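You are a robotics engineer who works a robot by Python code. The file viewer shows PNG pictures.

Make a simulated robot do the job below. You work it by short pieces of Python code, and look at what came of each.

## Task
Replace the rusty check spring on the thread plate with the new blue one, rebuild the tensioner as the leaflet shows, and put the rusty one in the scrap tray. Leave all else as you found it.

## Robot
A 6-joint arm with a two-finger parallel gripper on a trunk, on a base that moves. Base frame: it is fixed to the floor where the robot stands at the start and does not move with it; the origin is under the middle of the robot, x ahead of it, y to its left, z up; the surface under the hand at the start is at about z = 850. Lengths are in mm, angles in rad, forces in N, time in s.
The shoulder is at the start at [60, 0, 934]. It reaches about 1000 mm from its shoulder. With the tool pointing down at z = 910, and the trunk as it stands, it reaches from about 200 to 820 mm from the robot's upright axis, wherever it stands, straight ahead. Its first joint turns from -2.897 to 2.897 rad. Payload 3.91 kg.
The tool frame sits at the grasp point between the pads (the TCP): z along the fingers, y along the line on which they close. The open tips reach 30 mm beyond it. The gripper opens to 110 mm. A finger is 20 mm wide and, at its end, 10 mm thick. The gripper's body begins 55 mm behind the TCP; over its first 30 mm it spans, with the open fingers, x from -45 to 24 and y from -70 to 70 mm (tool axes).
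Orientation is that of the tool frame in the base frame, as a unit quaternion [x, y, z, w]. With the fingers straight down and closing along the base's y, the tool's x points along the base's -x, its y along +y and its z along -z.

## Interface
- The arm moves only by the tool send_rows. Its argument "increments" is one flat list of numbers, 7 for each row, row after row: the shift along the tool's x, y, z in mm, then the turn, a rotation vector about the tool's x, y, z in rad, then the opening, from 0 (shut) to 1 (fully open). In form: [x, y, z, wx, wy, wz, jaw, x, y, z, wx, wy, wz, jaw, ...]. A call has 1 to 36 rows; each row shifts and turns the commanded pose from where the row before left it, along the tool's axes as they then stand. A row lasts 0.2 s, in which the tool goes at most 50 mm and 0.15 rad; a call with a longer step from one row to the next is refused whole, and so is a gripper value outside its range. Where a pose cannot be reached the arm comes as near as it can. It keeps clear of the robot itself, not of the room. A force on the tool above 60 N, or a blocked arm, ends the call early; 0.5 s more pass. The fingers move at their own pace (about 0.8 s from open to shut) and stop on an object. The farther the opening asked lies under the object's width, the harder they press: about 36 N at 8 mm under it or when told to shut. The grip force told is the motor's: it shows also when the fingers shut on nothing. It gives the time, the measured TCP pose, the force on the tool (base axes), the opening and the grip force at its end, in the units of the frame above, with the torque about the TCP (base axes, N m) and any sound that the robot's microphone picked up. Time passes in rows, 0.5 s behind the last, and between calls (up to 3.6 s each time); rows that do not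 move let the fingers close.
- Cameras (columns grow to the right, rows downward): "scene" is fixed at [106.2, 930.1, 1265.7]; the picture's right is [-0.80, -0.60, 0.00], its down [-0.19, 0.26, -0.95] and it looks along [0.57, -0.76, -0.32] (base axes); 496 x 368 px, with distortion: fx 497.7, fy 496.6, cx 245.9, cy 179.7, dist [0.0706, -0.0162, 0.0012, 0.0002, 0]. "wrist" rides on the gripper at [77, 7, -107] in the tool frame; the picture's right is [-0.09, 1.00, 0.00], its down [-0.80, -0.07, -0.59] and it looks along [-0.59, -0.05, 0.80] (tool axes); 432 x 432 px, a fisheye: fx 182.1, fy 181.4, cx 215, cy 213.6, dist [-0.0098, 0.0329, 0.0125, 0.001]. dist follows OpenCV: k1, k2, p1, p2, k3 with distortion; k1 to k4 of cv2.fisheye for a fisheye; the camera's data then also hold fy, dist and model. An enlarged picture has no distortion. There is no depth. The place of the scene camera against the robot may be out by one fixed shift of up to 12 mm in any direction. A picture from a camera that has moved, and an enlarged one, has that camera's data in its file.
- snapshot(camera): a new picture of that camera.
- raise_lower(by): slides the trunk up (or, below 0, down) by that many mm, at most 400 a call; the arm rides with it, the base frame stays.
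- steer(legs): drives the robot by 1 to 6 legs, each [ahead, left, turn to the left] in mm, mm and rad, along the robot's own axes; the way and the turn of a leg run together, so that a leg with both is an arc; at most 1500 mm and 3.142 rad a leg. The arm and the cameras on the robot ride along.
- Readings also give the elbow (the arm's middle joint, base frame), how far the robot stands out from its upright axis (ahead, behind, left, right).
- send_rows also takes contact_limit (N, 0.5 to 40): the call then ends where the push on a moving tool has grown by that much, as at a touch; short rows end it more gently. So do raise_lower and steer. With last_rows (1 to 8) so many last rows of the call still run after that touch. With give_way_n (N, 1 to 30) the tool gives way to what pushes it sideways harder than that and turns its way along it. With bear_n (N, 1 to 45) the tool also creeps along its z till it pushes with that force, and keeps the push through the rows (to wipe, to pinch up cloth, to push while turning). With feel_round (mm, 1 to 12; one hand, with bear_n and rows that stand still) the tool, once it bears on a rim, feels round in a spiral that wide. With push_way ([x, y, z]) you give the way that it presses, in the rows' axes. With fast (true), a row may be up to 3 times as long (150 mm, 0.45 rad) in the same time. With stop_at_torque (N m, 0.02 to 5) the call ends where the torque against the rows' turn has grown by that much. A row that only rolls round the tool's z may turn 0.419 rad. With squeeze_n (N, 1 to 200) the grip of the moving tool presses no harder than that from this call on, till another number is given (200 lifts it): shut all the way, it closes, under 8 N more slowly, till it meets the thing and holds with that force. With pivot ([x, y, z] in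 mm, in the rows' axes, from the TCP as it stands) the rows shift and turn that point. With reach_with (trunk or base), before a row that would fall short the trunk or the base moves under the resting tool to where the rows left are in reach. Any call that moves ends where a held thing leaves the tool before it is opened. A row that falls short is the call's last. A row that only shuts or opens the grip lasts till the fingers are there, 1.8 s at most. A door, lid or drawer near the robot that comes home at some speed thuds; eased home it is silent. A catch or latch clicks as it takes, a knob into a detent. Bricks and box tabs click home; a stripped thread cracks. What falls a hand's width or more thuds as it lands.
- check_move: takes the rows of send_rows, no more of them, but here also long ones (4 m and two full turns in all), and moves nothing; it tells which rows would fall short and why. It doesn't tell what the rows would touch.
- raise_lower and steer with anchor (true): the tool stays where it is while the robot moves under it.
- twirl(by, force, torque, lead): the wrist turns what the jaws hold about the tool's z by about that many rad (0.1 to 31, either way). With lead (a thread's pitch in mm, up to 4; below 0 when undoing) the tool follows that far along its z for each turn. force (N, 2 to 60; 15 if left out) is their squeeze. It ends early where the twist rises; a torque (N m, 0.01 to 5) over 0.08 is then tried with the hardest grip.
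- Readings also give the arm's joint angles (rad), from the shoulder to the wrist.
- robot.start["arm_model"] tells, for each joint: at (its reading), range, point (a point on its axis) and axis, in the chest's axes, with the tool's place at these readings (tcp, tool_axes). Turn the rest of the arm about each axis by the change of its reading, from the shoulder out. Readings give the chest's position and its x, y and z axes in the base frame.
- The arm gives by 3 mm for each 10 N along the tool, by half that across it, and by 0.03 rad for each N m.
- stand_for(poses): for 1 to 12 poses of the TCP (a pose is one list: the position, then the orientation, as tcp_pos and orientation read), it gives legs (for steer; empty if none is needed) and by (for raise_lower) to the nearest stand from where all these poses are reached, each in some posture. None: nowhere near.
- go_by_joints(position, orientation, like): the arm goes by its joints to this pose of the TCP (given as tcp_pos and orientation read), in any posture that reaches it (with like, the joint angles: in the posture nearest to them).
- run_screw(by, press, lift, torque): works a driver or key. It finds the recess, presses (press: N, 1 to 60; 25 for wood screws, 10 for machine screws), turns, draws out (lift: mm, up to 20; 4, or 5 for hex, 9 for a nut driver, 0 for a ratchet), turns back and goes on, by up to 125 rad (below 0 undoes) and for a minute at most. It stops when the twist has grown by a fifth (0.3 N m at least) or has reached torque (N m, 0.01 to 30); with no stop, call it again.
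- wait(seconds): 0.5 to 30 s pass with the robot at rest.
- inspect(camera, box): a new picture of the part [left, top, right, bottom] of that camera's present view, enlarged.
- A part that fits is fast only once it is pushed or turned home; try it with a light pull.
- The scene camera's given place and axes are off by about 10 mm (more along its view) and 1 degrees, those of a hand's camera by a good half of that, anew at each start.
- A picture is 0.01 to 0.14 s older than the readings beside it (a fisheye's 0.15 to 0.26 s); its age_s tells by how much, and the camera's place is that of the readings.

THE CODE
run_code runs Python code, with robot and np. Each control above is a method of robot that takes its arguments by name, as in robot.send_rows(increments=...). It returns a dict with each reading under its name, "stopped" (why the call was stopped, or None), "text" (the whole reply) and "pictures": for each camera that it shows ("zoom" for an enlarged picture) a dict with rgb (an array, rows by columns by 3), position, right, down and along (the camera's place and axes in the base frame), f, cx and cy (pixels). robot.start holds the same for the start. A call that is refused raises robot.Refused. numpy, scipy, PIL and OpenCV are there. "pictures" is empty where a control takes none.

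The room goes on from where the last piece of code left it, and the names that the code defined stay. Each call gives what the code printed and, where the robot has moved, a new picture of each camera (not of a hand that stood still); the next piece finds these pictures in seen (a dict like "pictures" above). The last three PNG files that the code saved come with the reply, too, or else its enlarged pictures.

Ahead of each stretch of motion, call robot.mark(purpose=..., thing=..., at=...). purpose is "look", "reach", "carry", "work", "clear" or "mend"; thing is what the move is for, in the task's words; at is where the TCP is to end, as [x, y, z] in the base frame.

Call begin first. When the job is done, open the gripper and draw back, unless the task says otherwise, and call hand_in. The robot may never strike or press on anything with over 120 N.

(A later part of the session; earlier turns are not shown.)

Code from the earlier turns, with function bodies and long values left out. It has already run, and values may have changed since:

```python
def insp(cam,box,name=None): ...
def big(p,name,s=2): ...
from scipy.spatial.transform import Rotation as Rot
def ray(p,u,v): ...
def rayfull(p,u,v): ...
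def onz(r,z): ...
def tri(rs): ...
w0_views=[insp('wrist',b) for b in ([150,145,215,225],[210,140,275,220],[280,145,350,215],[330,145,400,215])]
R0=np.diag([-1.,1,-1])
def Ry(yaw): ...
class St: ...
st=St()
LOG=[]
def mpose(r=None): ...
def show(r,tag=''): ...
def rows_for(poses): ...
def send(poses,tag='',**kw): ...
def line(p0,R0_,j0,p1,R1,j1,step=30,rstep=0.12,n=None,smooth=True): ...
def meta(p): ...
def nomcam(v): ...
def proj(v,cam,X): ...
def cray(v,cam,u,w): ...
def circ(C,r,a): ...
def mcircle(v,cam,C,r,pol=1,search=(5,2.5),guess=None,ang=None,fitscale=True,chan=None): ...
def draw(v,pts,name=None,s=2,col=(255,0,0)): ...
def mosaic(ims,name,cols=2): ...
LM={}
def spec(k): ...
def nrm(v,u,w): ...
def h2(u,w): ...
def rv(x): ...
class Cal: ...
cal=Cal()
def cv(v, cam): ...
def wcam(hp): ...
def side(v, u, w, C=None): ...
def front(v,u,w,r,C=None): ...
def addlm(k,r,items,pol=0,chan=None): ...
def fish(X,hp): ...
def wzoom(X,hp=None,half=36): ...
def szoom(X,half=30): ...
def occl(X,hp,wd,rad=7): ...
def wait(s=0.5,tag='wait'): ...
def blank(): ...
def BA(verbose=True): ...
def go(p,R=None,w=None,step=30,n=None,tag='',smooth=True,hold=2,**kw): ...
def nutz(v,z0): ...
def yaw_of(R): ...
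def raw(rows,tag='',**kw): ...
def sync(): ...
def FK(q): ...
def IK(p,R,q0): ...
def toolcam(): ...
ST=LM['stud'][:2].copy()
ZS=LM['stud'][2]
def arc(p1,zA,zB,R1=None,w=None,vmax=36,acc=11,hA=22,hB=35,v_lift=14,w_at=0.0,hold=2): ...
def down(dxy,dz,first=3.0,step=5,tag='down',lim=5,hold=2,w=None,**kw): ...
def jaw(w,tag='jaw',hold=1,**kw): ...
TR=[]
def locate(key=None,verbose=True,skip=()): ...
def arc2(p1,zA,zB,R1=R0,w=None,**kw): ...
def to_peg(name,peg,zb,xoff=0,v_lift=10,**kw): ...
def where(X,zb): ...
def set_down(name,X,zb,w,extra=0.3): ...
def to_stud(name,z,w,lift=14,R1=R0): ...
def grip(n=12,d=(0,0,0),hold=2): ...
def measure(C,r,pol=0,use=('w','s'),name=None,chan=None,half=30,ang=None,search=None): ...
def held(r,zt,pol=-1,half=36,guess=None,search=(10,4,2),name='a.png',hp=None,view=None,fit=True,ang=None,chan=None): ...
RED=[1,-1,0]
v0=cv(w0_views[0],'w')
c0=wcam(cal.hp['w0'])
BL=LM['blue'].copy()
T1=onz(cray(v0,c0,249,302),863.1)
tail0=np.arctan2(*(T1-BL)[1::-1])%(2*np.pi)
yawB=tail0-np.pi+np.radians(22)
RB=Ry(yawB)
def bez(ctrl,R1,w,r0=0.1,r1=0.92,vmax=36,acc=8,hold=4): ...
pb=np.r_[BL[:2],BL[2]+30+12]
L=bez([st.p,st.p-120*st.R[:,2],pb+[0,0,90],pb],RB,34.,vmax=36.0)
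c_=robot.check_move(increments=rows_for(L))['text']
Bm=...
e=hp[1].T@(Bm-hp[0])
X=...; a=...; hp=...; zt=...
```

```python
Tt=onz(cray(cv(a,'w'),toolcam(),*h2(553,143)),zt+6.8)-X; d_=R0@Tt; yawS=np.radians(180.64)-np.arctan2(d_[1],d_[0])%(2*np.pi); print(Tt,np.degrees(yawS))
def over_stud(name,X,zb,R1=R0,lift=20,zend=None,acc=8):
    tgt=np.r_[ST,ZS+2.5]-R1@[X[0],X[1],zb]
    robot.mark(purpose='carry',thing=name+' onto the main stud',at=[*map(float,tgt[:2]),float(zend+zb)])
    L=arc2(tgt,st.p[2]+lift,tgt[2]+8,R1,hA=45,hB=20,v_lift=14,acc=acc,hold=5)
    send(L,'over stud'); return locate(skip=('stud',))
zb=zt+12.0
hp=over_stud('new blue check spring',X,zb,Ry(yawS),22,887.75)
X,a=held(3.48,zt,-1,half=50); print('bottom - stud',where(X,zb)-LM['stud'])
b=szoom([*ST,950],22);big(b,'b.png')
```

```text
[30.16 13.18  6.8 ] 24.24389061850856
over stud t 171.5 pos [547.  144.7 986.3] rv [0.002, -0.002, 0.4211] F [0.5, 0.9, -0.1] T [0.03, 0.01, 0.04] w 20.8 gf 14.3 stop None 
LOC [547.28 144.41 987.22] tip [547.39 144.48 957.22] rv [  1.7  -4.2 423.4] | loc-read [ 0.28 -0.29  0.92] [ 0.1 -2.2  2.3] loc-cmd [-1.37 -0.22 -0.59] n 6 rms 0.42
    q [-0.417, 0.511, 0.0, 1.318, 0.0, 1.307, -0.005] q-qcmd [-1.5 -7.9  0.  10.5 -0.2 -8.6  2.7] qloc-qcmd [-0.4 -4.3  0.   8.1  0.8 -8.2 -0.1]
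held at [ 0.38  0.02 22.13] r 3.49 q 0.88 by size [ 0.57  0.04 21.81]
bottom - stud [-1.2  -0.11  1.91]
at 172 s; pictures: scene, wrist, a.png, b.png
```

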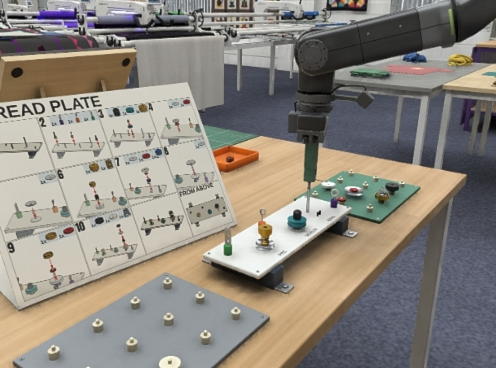

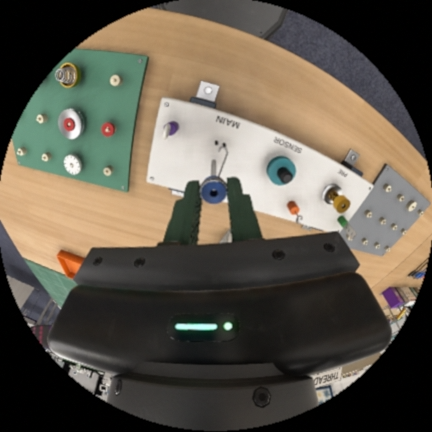

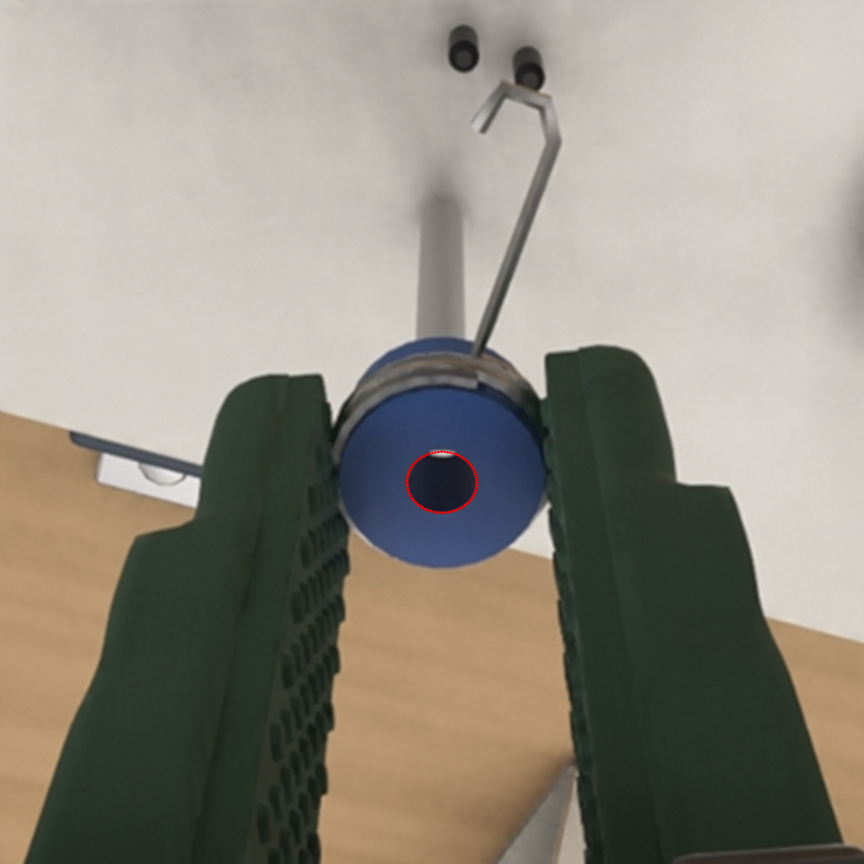

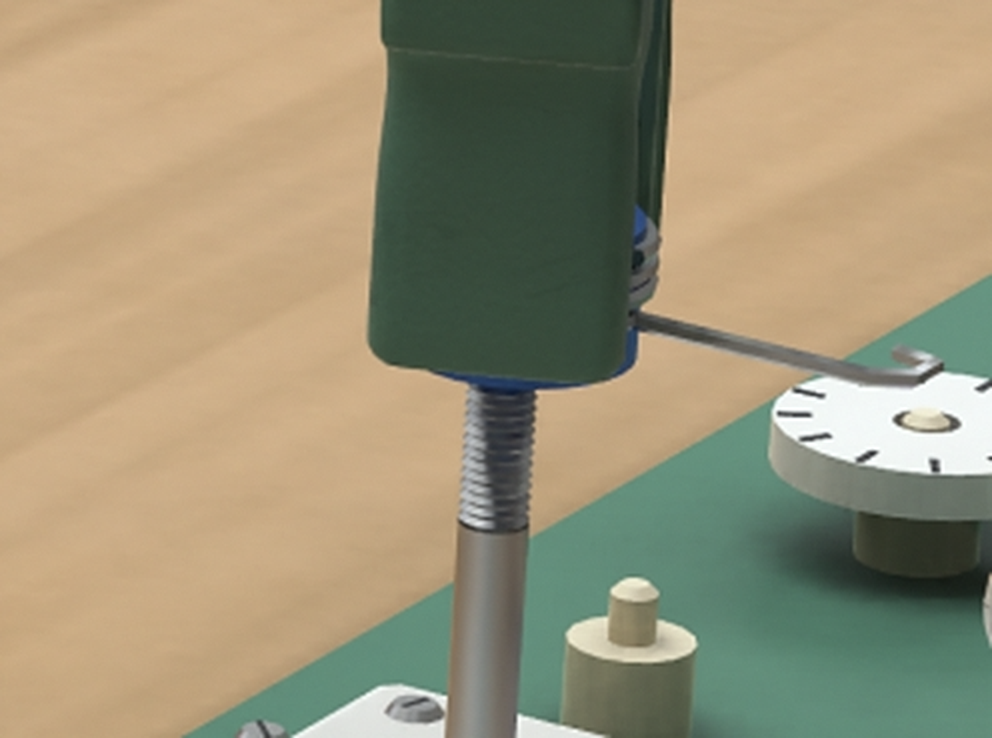

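```python
def thread_on(X,zb,zend,gain=0.85,lim=6,extra=0.4):
    nb=where(X,zb); d=(ST-nb[:2])*gain; gap=nb[2]-ZS; dz=nb[2]-zend+extra; p0=st.p.copy()
    zs=[max(0.3,gap-1.0),gap+0.8,gap+3]; n=int(np.ceil((dz-1.5-zs[-1])/5)); zs+=list(np.linspace(zs[-1],dz-1.5,n+1)[1:])+[dz]
    L=[(p0+[d[0],d[1],-z],st.R,st.jaw) for z in zs]
    r=send(L+[L[-1]]*3,'thread on',contact_limit=lim); print('   mean force',r.get('mean force'))
    locate(); print('bottom - seat',where(X,zb)-np.r_[ST,zend]); return r
r=thread_on(X,zb,887.75)
a=wzoom(st.tip,half=50);big(a,'a.png'); b=szoom([*ST,st.tip[2]+5],24);big(b,'b.png')
```

```text
thread on t 173.4 pos [548.8 143.3 970.4] rv [0.002, -0.002, 0.4211] F [-0.5, 0.0, 0.6] T [-0.01, 0.0, -0.03] w 20.8 gf 13.5 stop stopped in row 7: the force on the tool changed by as much as was asked; the commanded pose now lies on the row's line, as far along as the tool got 
   mean force None
LOC [549.29 144.33 971.4 ] tip [549.37 144.4  941.4 ] rv [  1.5  -3.  423. ] | loc-read [0.49 1.03 1.  ] [-0.3 -1.1  1.9] loc-cmd [0.49 1.03 1.  ] n 7 rms 0.35
    q [-0.415, 0.531, 0.0, 1.337, 0.0, 1.269, -0.007] q-qcmd [-2.7 -2.6  0.  -0.1 -1.9  0.2  2.3] qloc-qcmd [-1.8  0.2  0.  -3.3 -0.7  2.1  0. ]
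bottom - seat [ 0.77 -0.19 49.51]
at 173 s; pictures: scene, wrist, a.png, b.png
```

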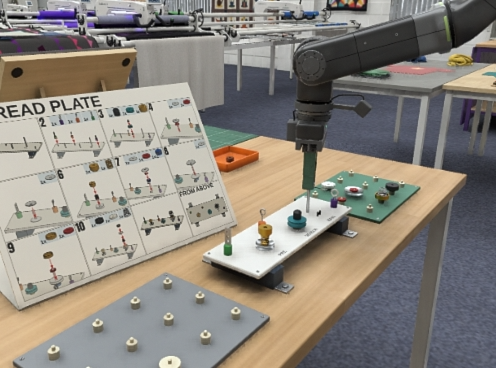

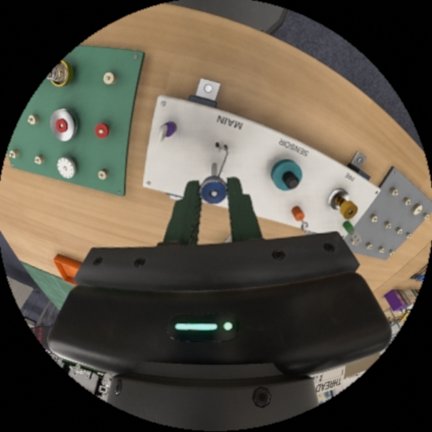

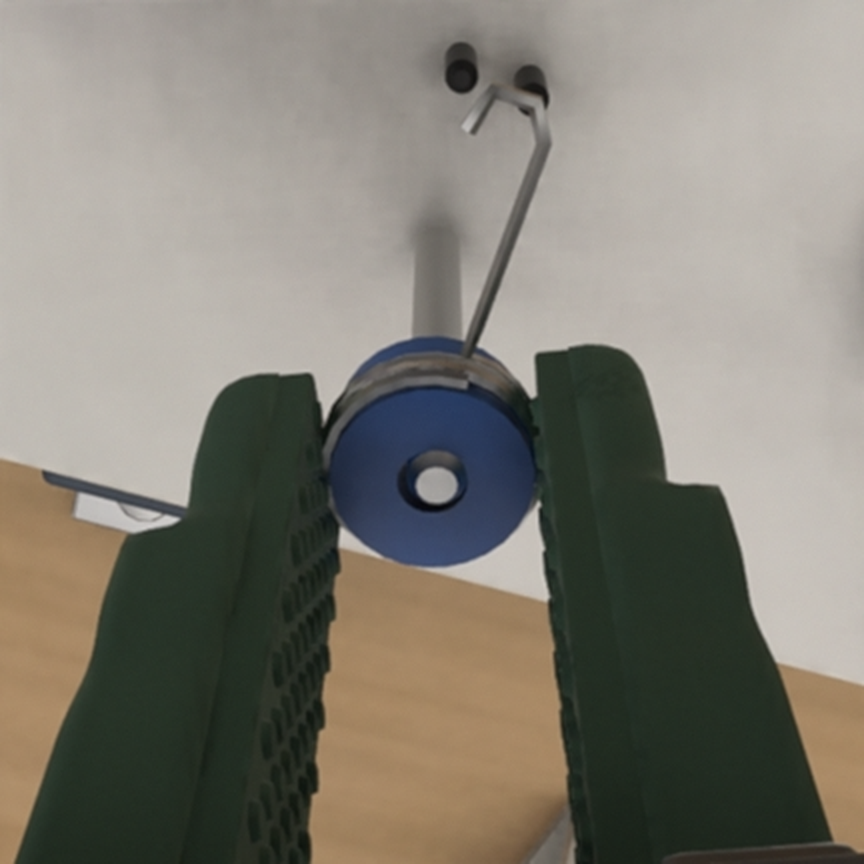

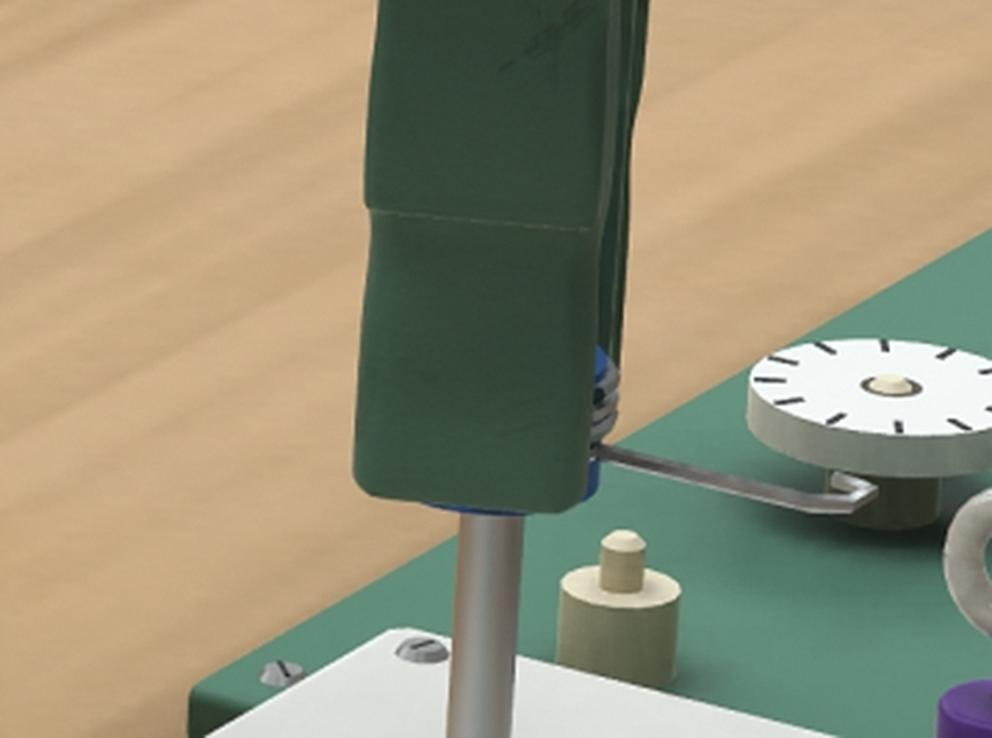

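```python
def send(poses,tag='',**kw):
    p0=st.p.copy()
    r=robot.send_rows(increments=rows_for(poses),**kw)
    st.last=r; st.jaw=poses[-1][2]
    if r['stopped'] or 'out of reach' in r['text']:
        pm=mpose(r)[0]; P=np.array([p0]+[q[0] for q in poses]); D=np.vstack([np.linspace(P[i],P[i+1],50) for i in range(len(P)-1)])
        k=np.argmin(np.linalg.norm(D-pm,axis=1)); st.p=D[k]; st.R=poses[k//50][1]; print('ENDED EARLY',[l for l in r['text'].splitlines() if 'reach' in l])
    else: st.p,st.R=np.array(poses[-1][0],float),poses[-1][1]
    LOG.append((tag,st.p.copy(),{k:v for k,v in r.items() if k!='pictures'}))
    show(r,tag); return r
prev=TR[-2][1]; st.p=np.r_[prev[:2]+np.array([1.2,0.11])*0.85,971.2]; st.R=Ry(yawS); print(st.p)
r=down([-0.6,0.1],49.5+0.3,first=2,lim=12,hold=3)
locate(); print('bottom - seat',where(X,zb)-np.r_[ST,887.75])
a=wzoom(st.tip,half=50);big(a,'a.png'); b=szoom([*ST,st.tip[2]+5],24);big(b,'b.png')
```

```text
[549.67 144.72 971.2 ]
ENDED EARLY []
down t 174.7 pos [549.6 144.9 969.5] rv [0.002, -0.002, 0.4211] F [0.3, -1.0, -0.3] T [-0.01, 0.0, 0.03] w 20.8 gf 13.6 stop stopped in row 4: the force on the tool changed by as much as was asked; the commanded pose now lies on the row's line, as far along as the tool got 
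LOC [549.15 144.44 970.64] tip [549.23 144.5  940.64] rv [  1.3  -3.  423.3] | loc-read [-0.45 -0.46  1.14] [-0.5 -1.1  2.2] loc-cmd [-0.04 -0.36  1.04] n 7 rms 0.31
    q [-0.415, 0.532, 0.0, 1.339, 0.0, 1.267, -0.007] q-qcmd [ 0.4 -5.1  0.   4.5 -0.2 -3.3  0.8] qloc-qcmd [ 0.9 -2.6  0.   0.8  0.7 -1.3 -1.2]
bottom - seat [ 0.63 -0.09 48.76]
at 175 s; pictures: scene, wrist, a.png, b.png
```

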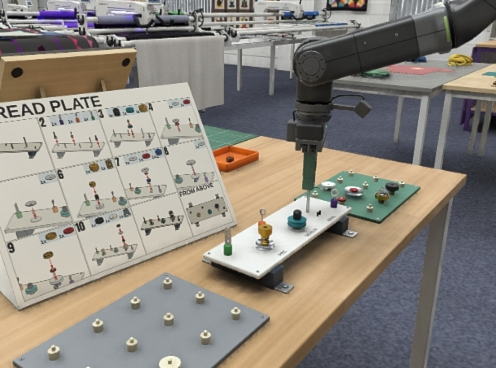

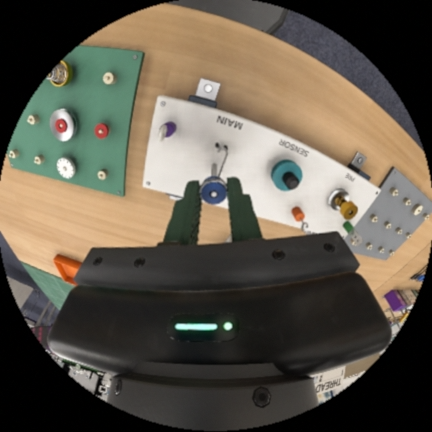

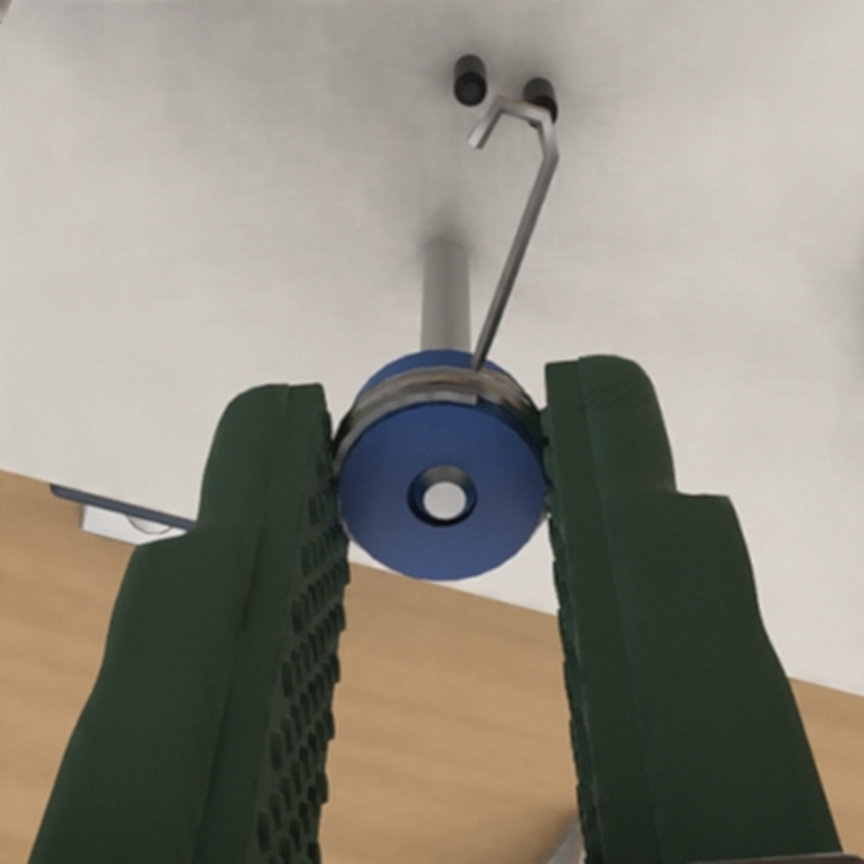

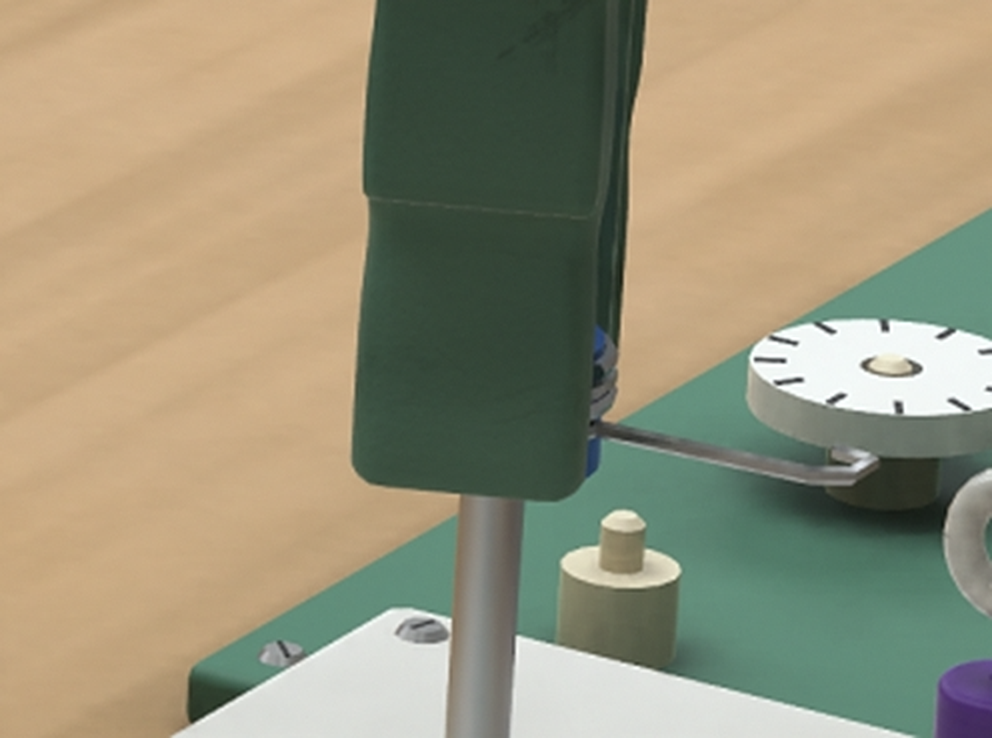

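```python
a=wzoom(st.tip,half=36)
zs_=st.hp[0][2]-ZS
Xs,_=held(2.1,zs_,1,view=a,search=(8,3,2),name='a.png'); print('predicted stud',st.hp[1].T@(LM['stud']-st.hp[0]))
for z_ in (22.13,21.3):
    X1,_=held(3.48,z_,0,view=a,search=(4,2,1.5),guess=(0.4,0),name='b.png',chan=None)
    X2,_=held(10,z_,1,view=a,search=(6,3,2),guess=(0.4,0),name='c.png',chan=[-1,0,1])
print(tri([cray(cv(b,'s'),cal.sc,*h2(876,458)),cray(cv(wzoom(st.tip,half=50),'w'),wcam(st.hp),*h2(503,104))]))
```

```text
held at [ 0.86  0.37 19.47] r 2.05 q 1.0 by size [-0.73  0.21 22.24]
predicted stud [ 0.87  0.37 19.46]
held at [-0.19 -0.02 22.13] r 3.51 q 0.93 by size [ 0.48  0.06 20.95]
held at [ 0.05 -0.04 22.13] r 10.29 q 0.61 by size [ 2.05  0.18 18.62]
held at [ 0.28  0.04 21.3 ] r 3.5 q 0.93 by size [ 0.68  0.08 20.6 ]
held at [ 0.52  0.01 21.3 ] r 10.25 q 0.62 by size [ 2.27  0.2  18.24]
(array([512.67, 137.9 , 943.56]), [np.float64(0.15130152981821196), np.float64(0.15130152981837797)])
at 175 s; pictures: a.png, b.png, c.png
```

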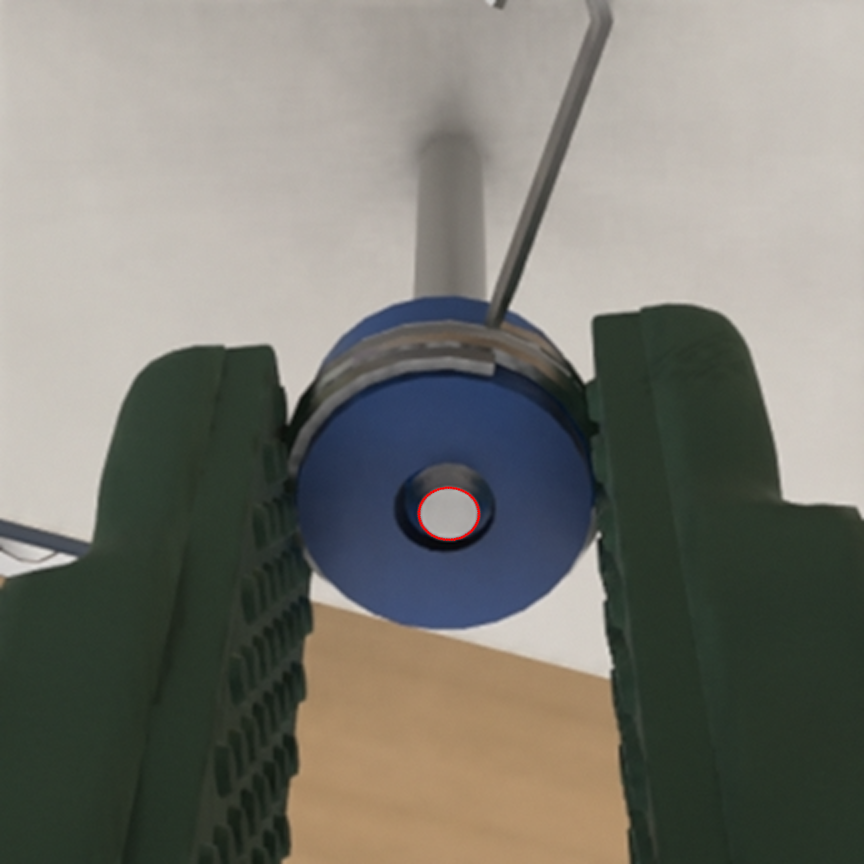

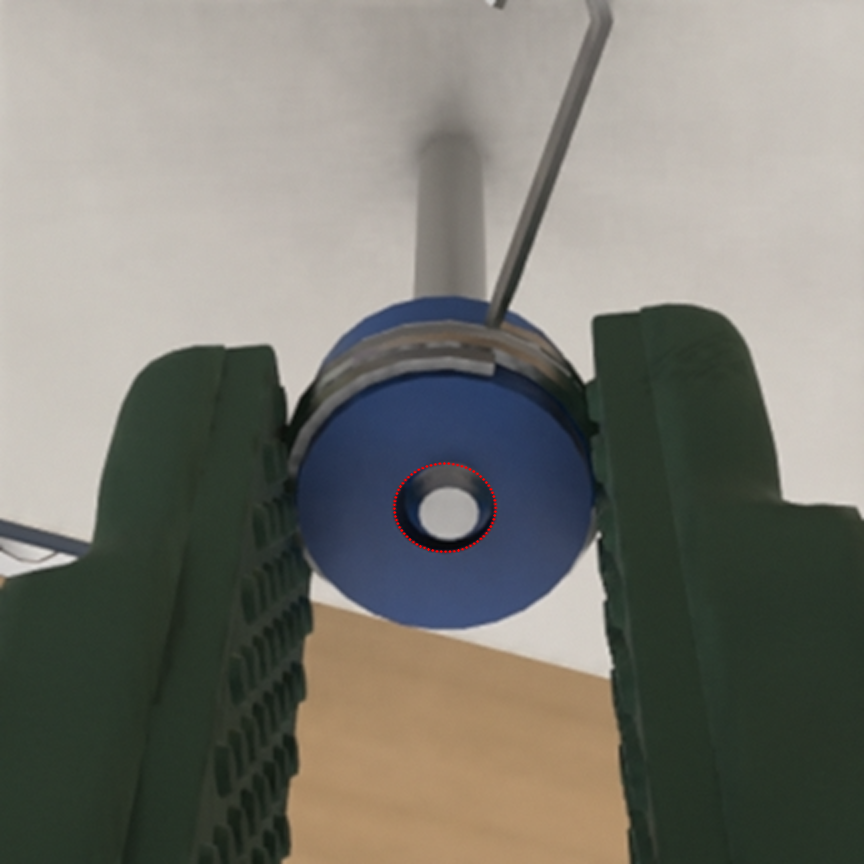

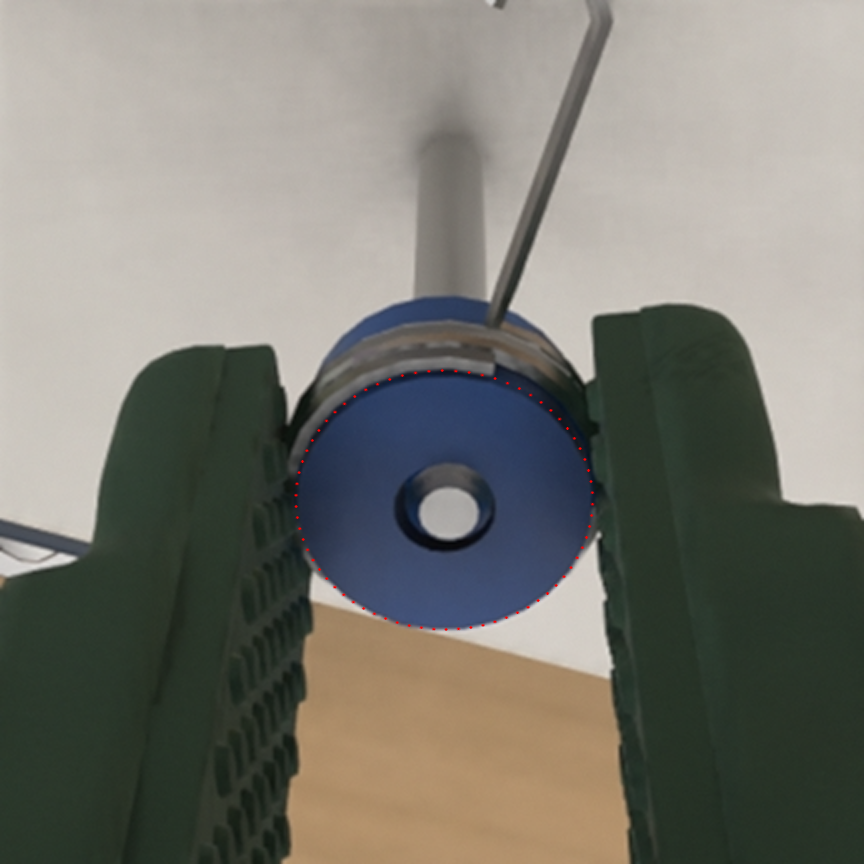

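```python
X=np.array([0.35,0.03,21.3]); zb=33.3
def slide(dxy,dz,pre=0.7,lim=7):
    p0=st.p.copy(); zs=[pre,pre,pre+0.8,pre+2.5]
    if dz>pre+5: n=int(np.ceil((dz-1.5-zs[-1])/5)); zs+=list(np.linspace(zs[-1],dz-1.5,n+1)[1:])
    zs=[z for z in zs if z<dz]+[dz]
    L=[(p0+[dxy[0],dxy[1],-z],st.R,st.jaw) for z in zs]
    r=send(L+[L[-1]]*3,'slide',contact_limit=lim); print('   mean force',r.get('mean force')); locate(); return r
st.p[2]=970.4
r=slide([-0.75,0.05],where(X,zb)[2]-887.75+0.3)
print('bottom - seat',where(X,zb)-np.r_[ST,887.75])
a=wzoom(st.tip,half=50);big(a,'a.png'); b=szoom([*ST,st.tip[2]+5],24);big(b,'b.png')
```

```text
slide t 178.4 pos [547.7 145.5 920.9] rv [0.002, -0.004, 0.4211] F [0.4, -0.3, 4.8] T [-0.02, -0.04, 0.0] w 20.8 gf 14.2 stop None 
   mean force [-0.15, 0.14, 4.15]
LOC [548.11 144.83 921.32] tip [548.24 144.88 891.32] rv [  0.8  -4.5 423.1] | loc-read [ 0.41 -0.67  0.42] [-1.1 -0.7  2.1] loc-cmd [-0.33 -0.02  0.81] n 2 rms 0.15
    q [-0.417, 0.583, 0.0, 1.41, 0.0, 1.141, -0.005] q-qcmd [-0.9 -7.1  0.   5.6 -0.3 -6.5  2.2] qloc-qcmd [-0.3 -3.5  0.   3.1 -0.1 -4.1  0.3]
bottom - seat [-0.33  0.31  0.27]
at 178 s; pictures: scene, wrist, a.png, b.png
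```

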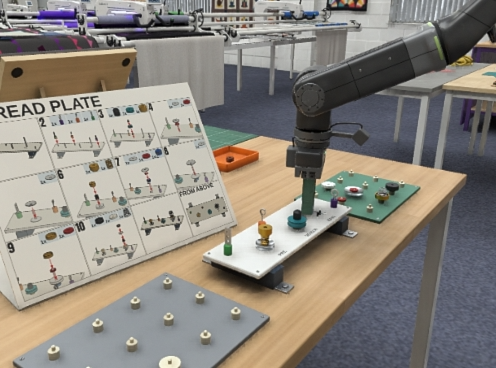

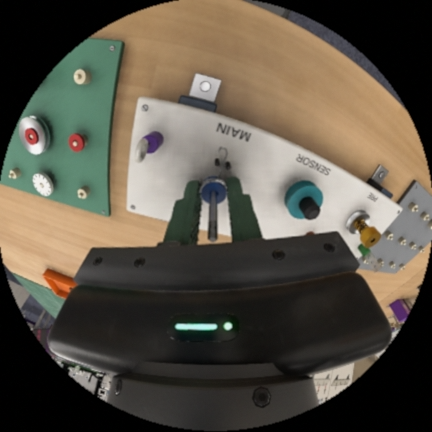

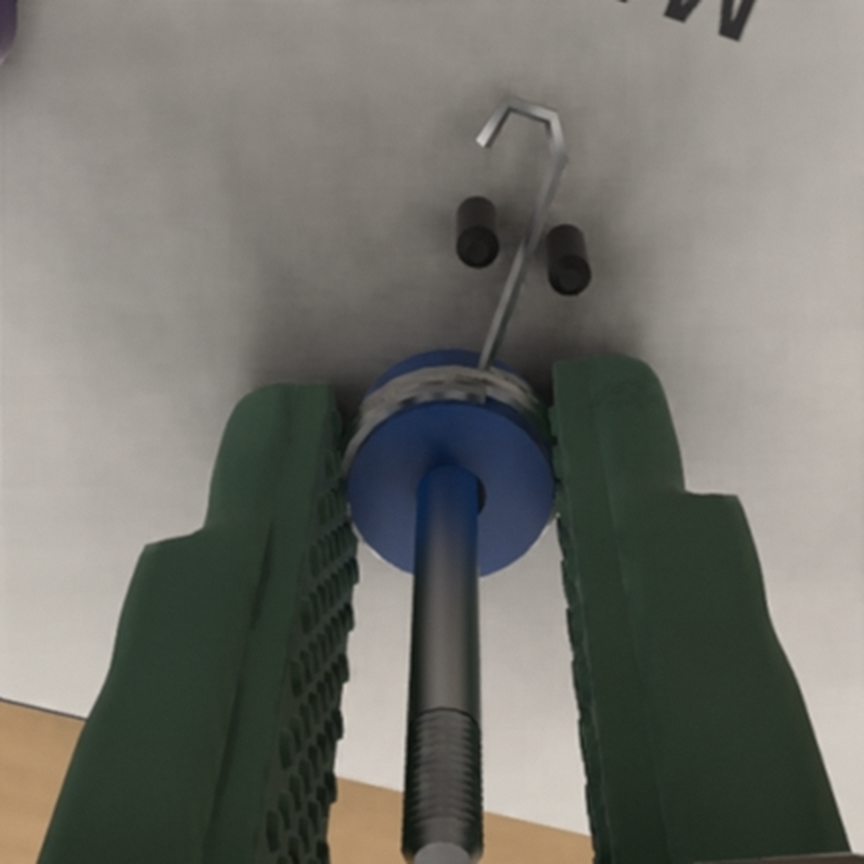

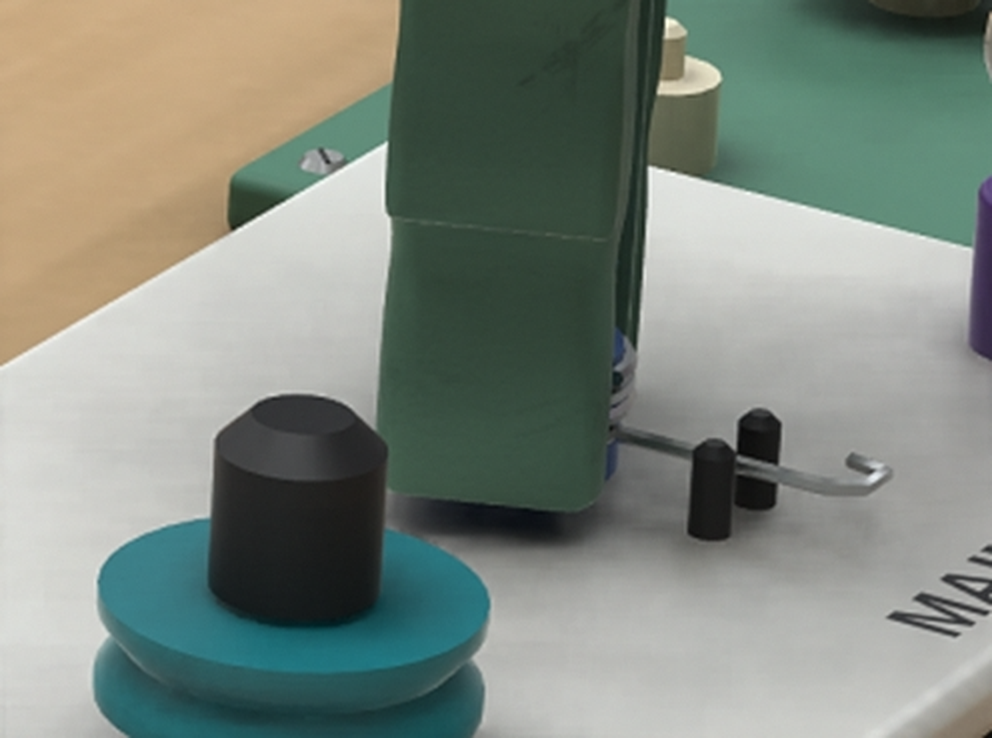

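```python
def leave_to(prev,wopen,name,P,w,R1=R0):
    robot.mark(purpose='clear',thing=prev,at=[*map(float,st.p[:2]),float(ZS+36)])
    jaw(wopen,hold=0)
    robot.mark(purpose='reach',thing=name,at=[*map(float,P)])
    send(arc2(P,ZS+35,P[2]+(28 if 'cup' in name else 16),R1,w=w,hA=16,hB=35,v_lift=20),'at '+name)
    return locate()
F1=measure(LM['p10']+[0,0.2,3.33],9.45,1,use=('w',),chan=RED,ang=np.arange(-170,-10,4),name=None)
hp=leave_to('new blue check spring',32,'lower felt washer',np.r_[LM['p10'][:2]+[0.4,0.2],898.7],30)
zt=hp[0][2]-871.2
FAR=np.arange(95,266,4)
X,a=held(9.45,zt,1,chan=RED,ang=FAR,fit=False,search=(12,4,2))
b=szoom([*ST,900],22);big(b,'b.png')
measure([*ST,899.75],10,1,use=('s',),chan=[-1,0,1],half=22,name='c.png')
```

```text
w on z [547.35  -2.15 871.2 ] r 9.55 q 0.98 
jaw t 179.4 pos [548.  145.3 921.1] rv [-0.002, -0.002, 0.4211] F [0.3, -0.1, -0.9] T [0.0, -0.02, 0.0] w 31.9 gf 0.1 stop None 
at lower felt washer t 183.1 pos [549.4  -1.  898.6] rv [-0.004, 0.0, 0.004] F [0.4, -0.5, 0.7] T [0.01, 0.01, -0.02] w 31.9 gf 0.3 stop None 
LOC [548.86  -1.19 898.74] tip [548.86  -1.3  868.74] rv [-3.9  0.   5.5] | loc-read [-0.54 -0.19  0.14] [0.1 0.  1.5] loc-cmd [1.08 0.17 0.04] n 3 rms 0.08
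    q [-0.133, 0.576, 0.0, 1.499, -0.005, 1.068, 0.131] q-qcmd [-2.2 -1.   0.   0.1 -5.2  1.9  0.3] qloc-qcmd [-1.7  2.1  0.  -2.7 -4.4  1.2 -1.7]
held at [ 1.5  -0.67 27.54] r 9.45 q 0.98 by size [ 1.5  -0.67 27.54]
   s on z [547.86 144.2  899.75] r 10.2 q 0.9 [  0.47 899.77]
at 183 s; pictures: scene, wrist, a.png, b.png, c.png
```

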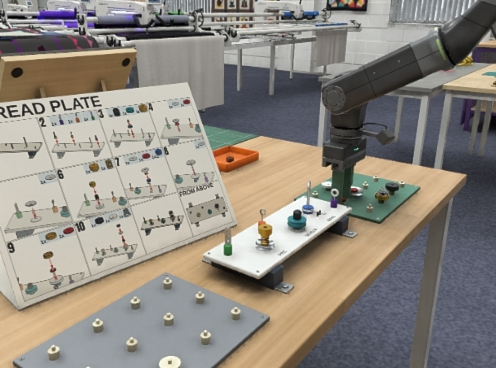

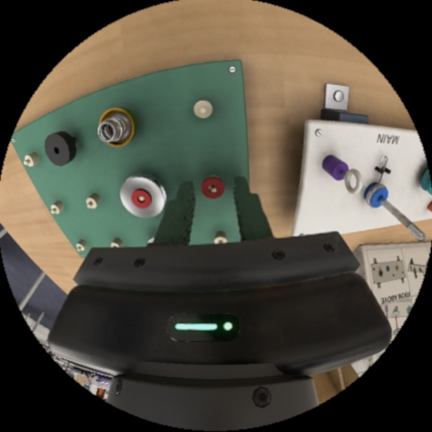

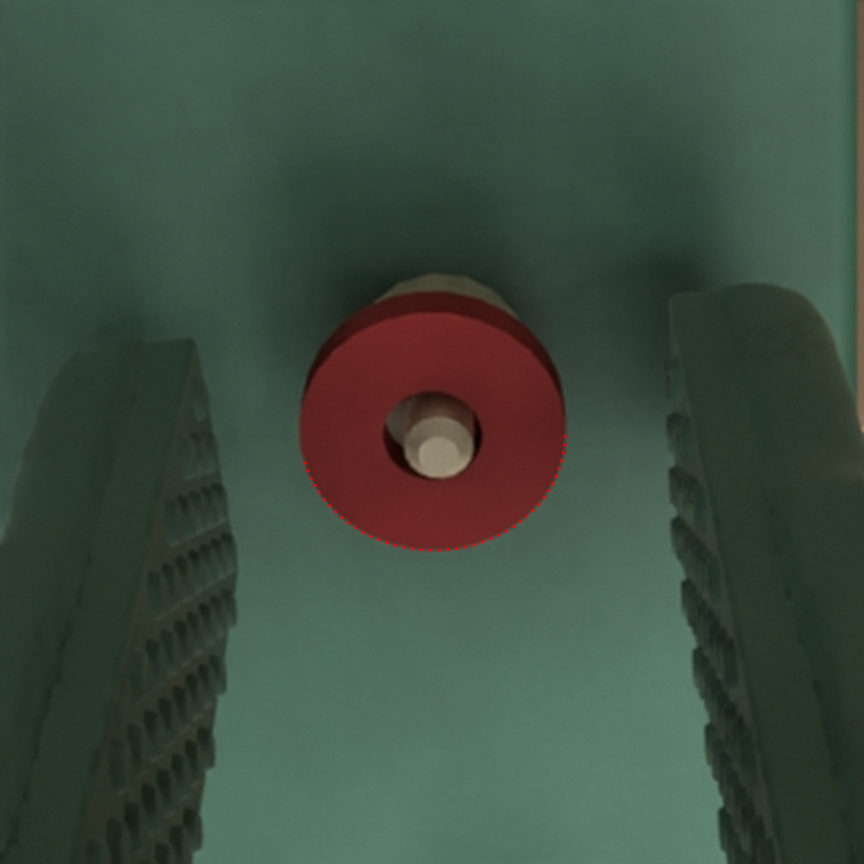

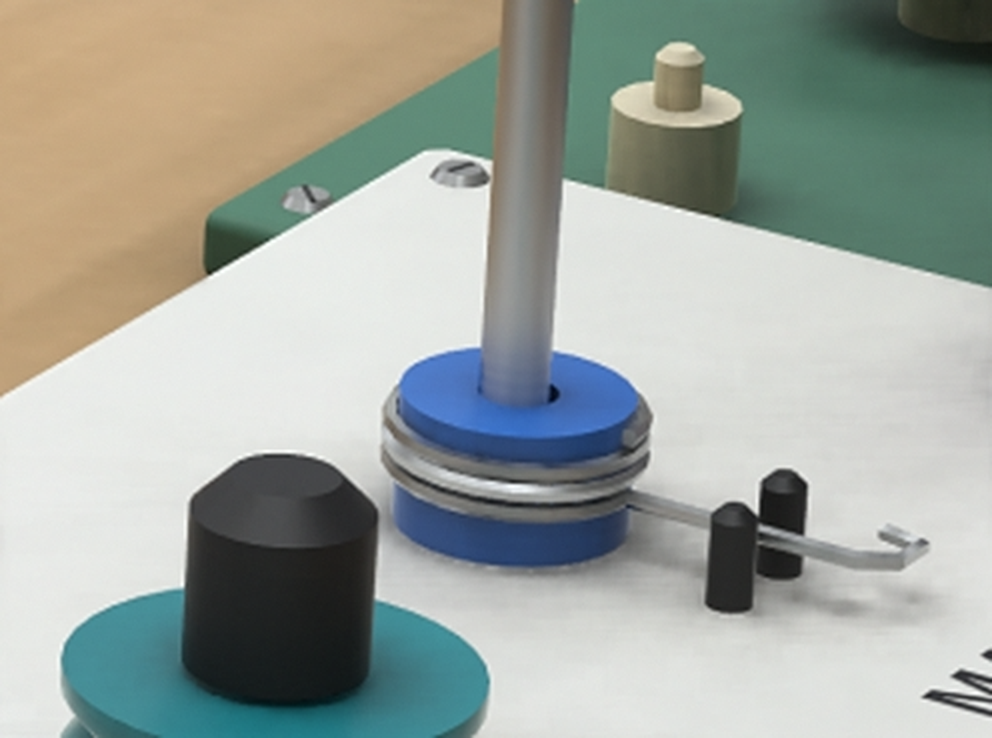

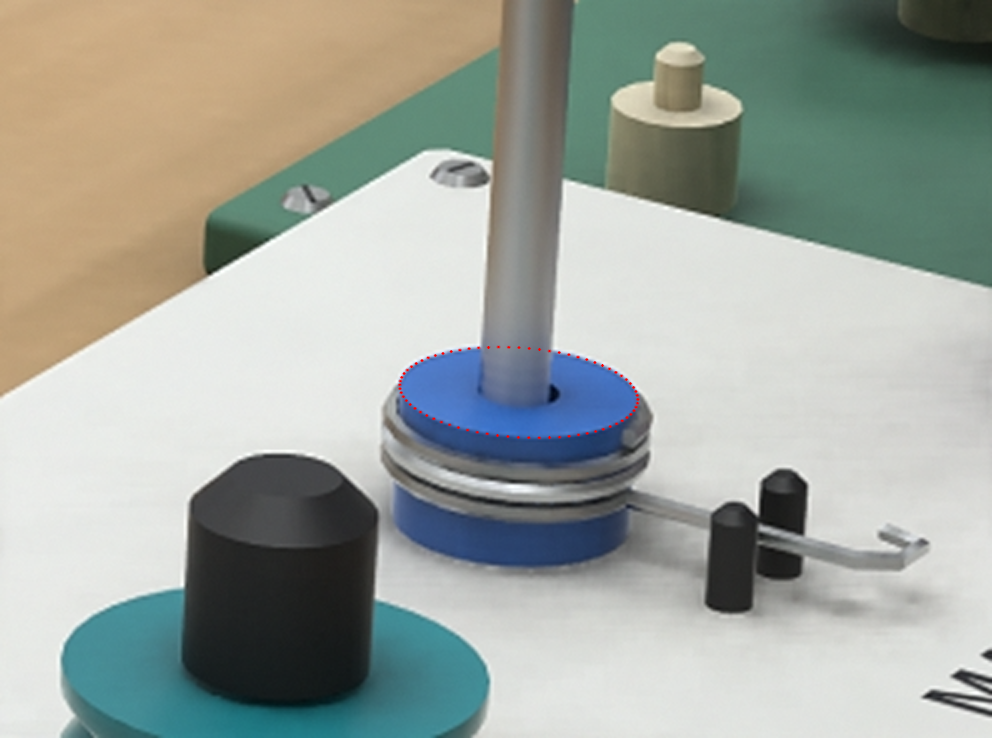

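```python
r=grip(16); hp=locate(); zt=hp[0][2]-871.2
X,a=held(9.45,zt,1,chan=RED,ang=FAR,fit=False,search=(12,4,2),guess=(1.5,0),name='c.png'); zb=zt+3.33
if 17<r['grip_width']<20.5:
    hp=over_stud('lower felt washer',X,zb,R0,12,899.75)
    X,a=held(9.45,zt,1,chan=RED,ang=FAR,fit=False,search=(12,4,2),guess=X[:2])
    Xb,_=held(3.5,zt,-1,chan=RED,view=a,guess=X[:2],search=(3,2),name=None)
    print('bottom - stud',where(X,zb)-LM['stud'])
    b=szoom([*ST,950],22);big(b,'b.png')
```

```text
grip t 184.9 pos [548.9  -1.3 898.7] rv [-0.002, -0.002, 0.004] F [2.0, -0.4, 2.5] T [-0.01, -0.01, 0.03] w 17.9 gf 13.2 stop None 
   mean force [0.1, -0.27, 1.04]
LOC [548.54  -1.54 898.8 ] tip [548.6   -1.58 868.8 ] rv [-1.4 -2.   5.4] | loc-read [-0.36 -0.24  0.1 ] [ 0.6 -0.   1.4] loc-cmd [ 0.75 -0.18  0.1 ] n 3 rms 0.33
    q [-0.133, 0.574, 0.0, 1.501, -0.002, 1.065, 0.127] q-qcmd [-2.2 -3.   0.   2.1 -2.2 -1.1 -3.7] qloc-qcmd [-0.1  0.5  0.  -0.9 -1.9 -1.5 -4.4]
held at [ 1.53  0.04 27.6 ] r 9.45 q 0.91 by size [ 1.53  0.04 27.6 ]
over stud t 188.4 pos [548.7 144.  984.3] rv [-0.002, 0.0, 0.004] F [-0.5, 0.4, 0.7] T [0.01, -0.01, -0.01] w 17.9 gf 13.2 stop None 
LOC [549.54 144.02 985.09] tip [549.52 143.98 955.09] rv [-1.3  0.9  5.9] | loc-read [0.84 0.02 0.79] [0.7 0.9 1.9] loc-cmd [-0.24 -0.4   0.48] n 9 rms 0.43
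    q [-0.414, 0.518, 0.0, 1.314, -0.002, 1.307, 0.408] q-qcmd [ 0.2 -6.   0.   4.7 -2.2 -1.6 -6.2] qloc-qcmd [ 0.2 -0.6  0.  -0.3 -0.9  2.3 -5.9]
held at [ 1.61  0.05 27.6 ] r 9.45 q 0.84 by size [ 1.61  0.05 27.6 ]
held at [ 1.56  0.04 27.6 ] r 3.53 q 0.82 by size [ 2.06  0.1  26.65]
bottom - stud [-0.35 -0.44  2.99]
at 188 s; pictures: scene, wrist, c.png, a.png, b.png
```

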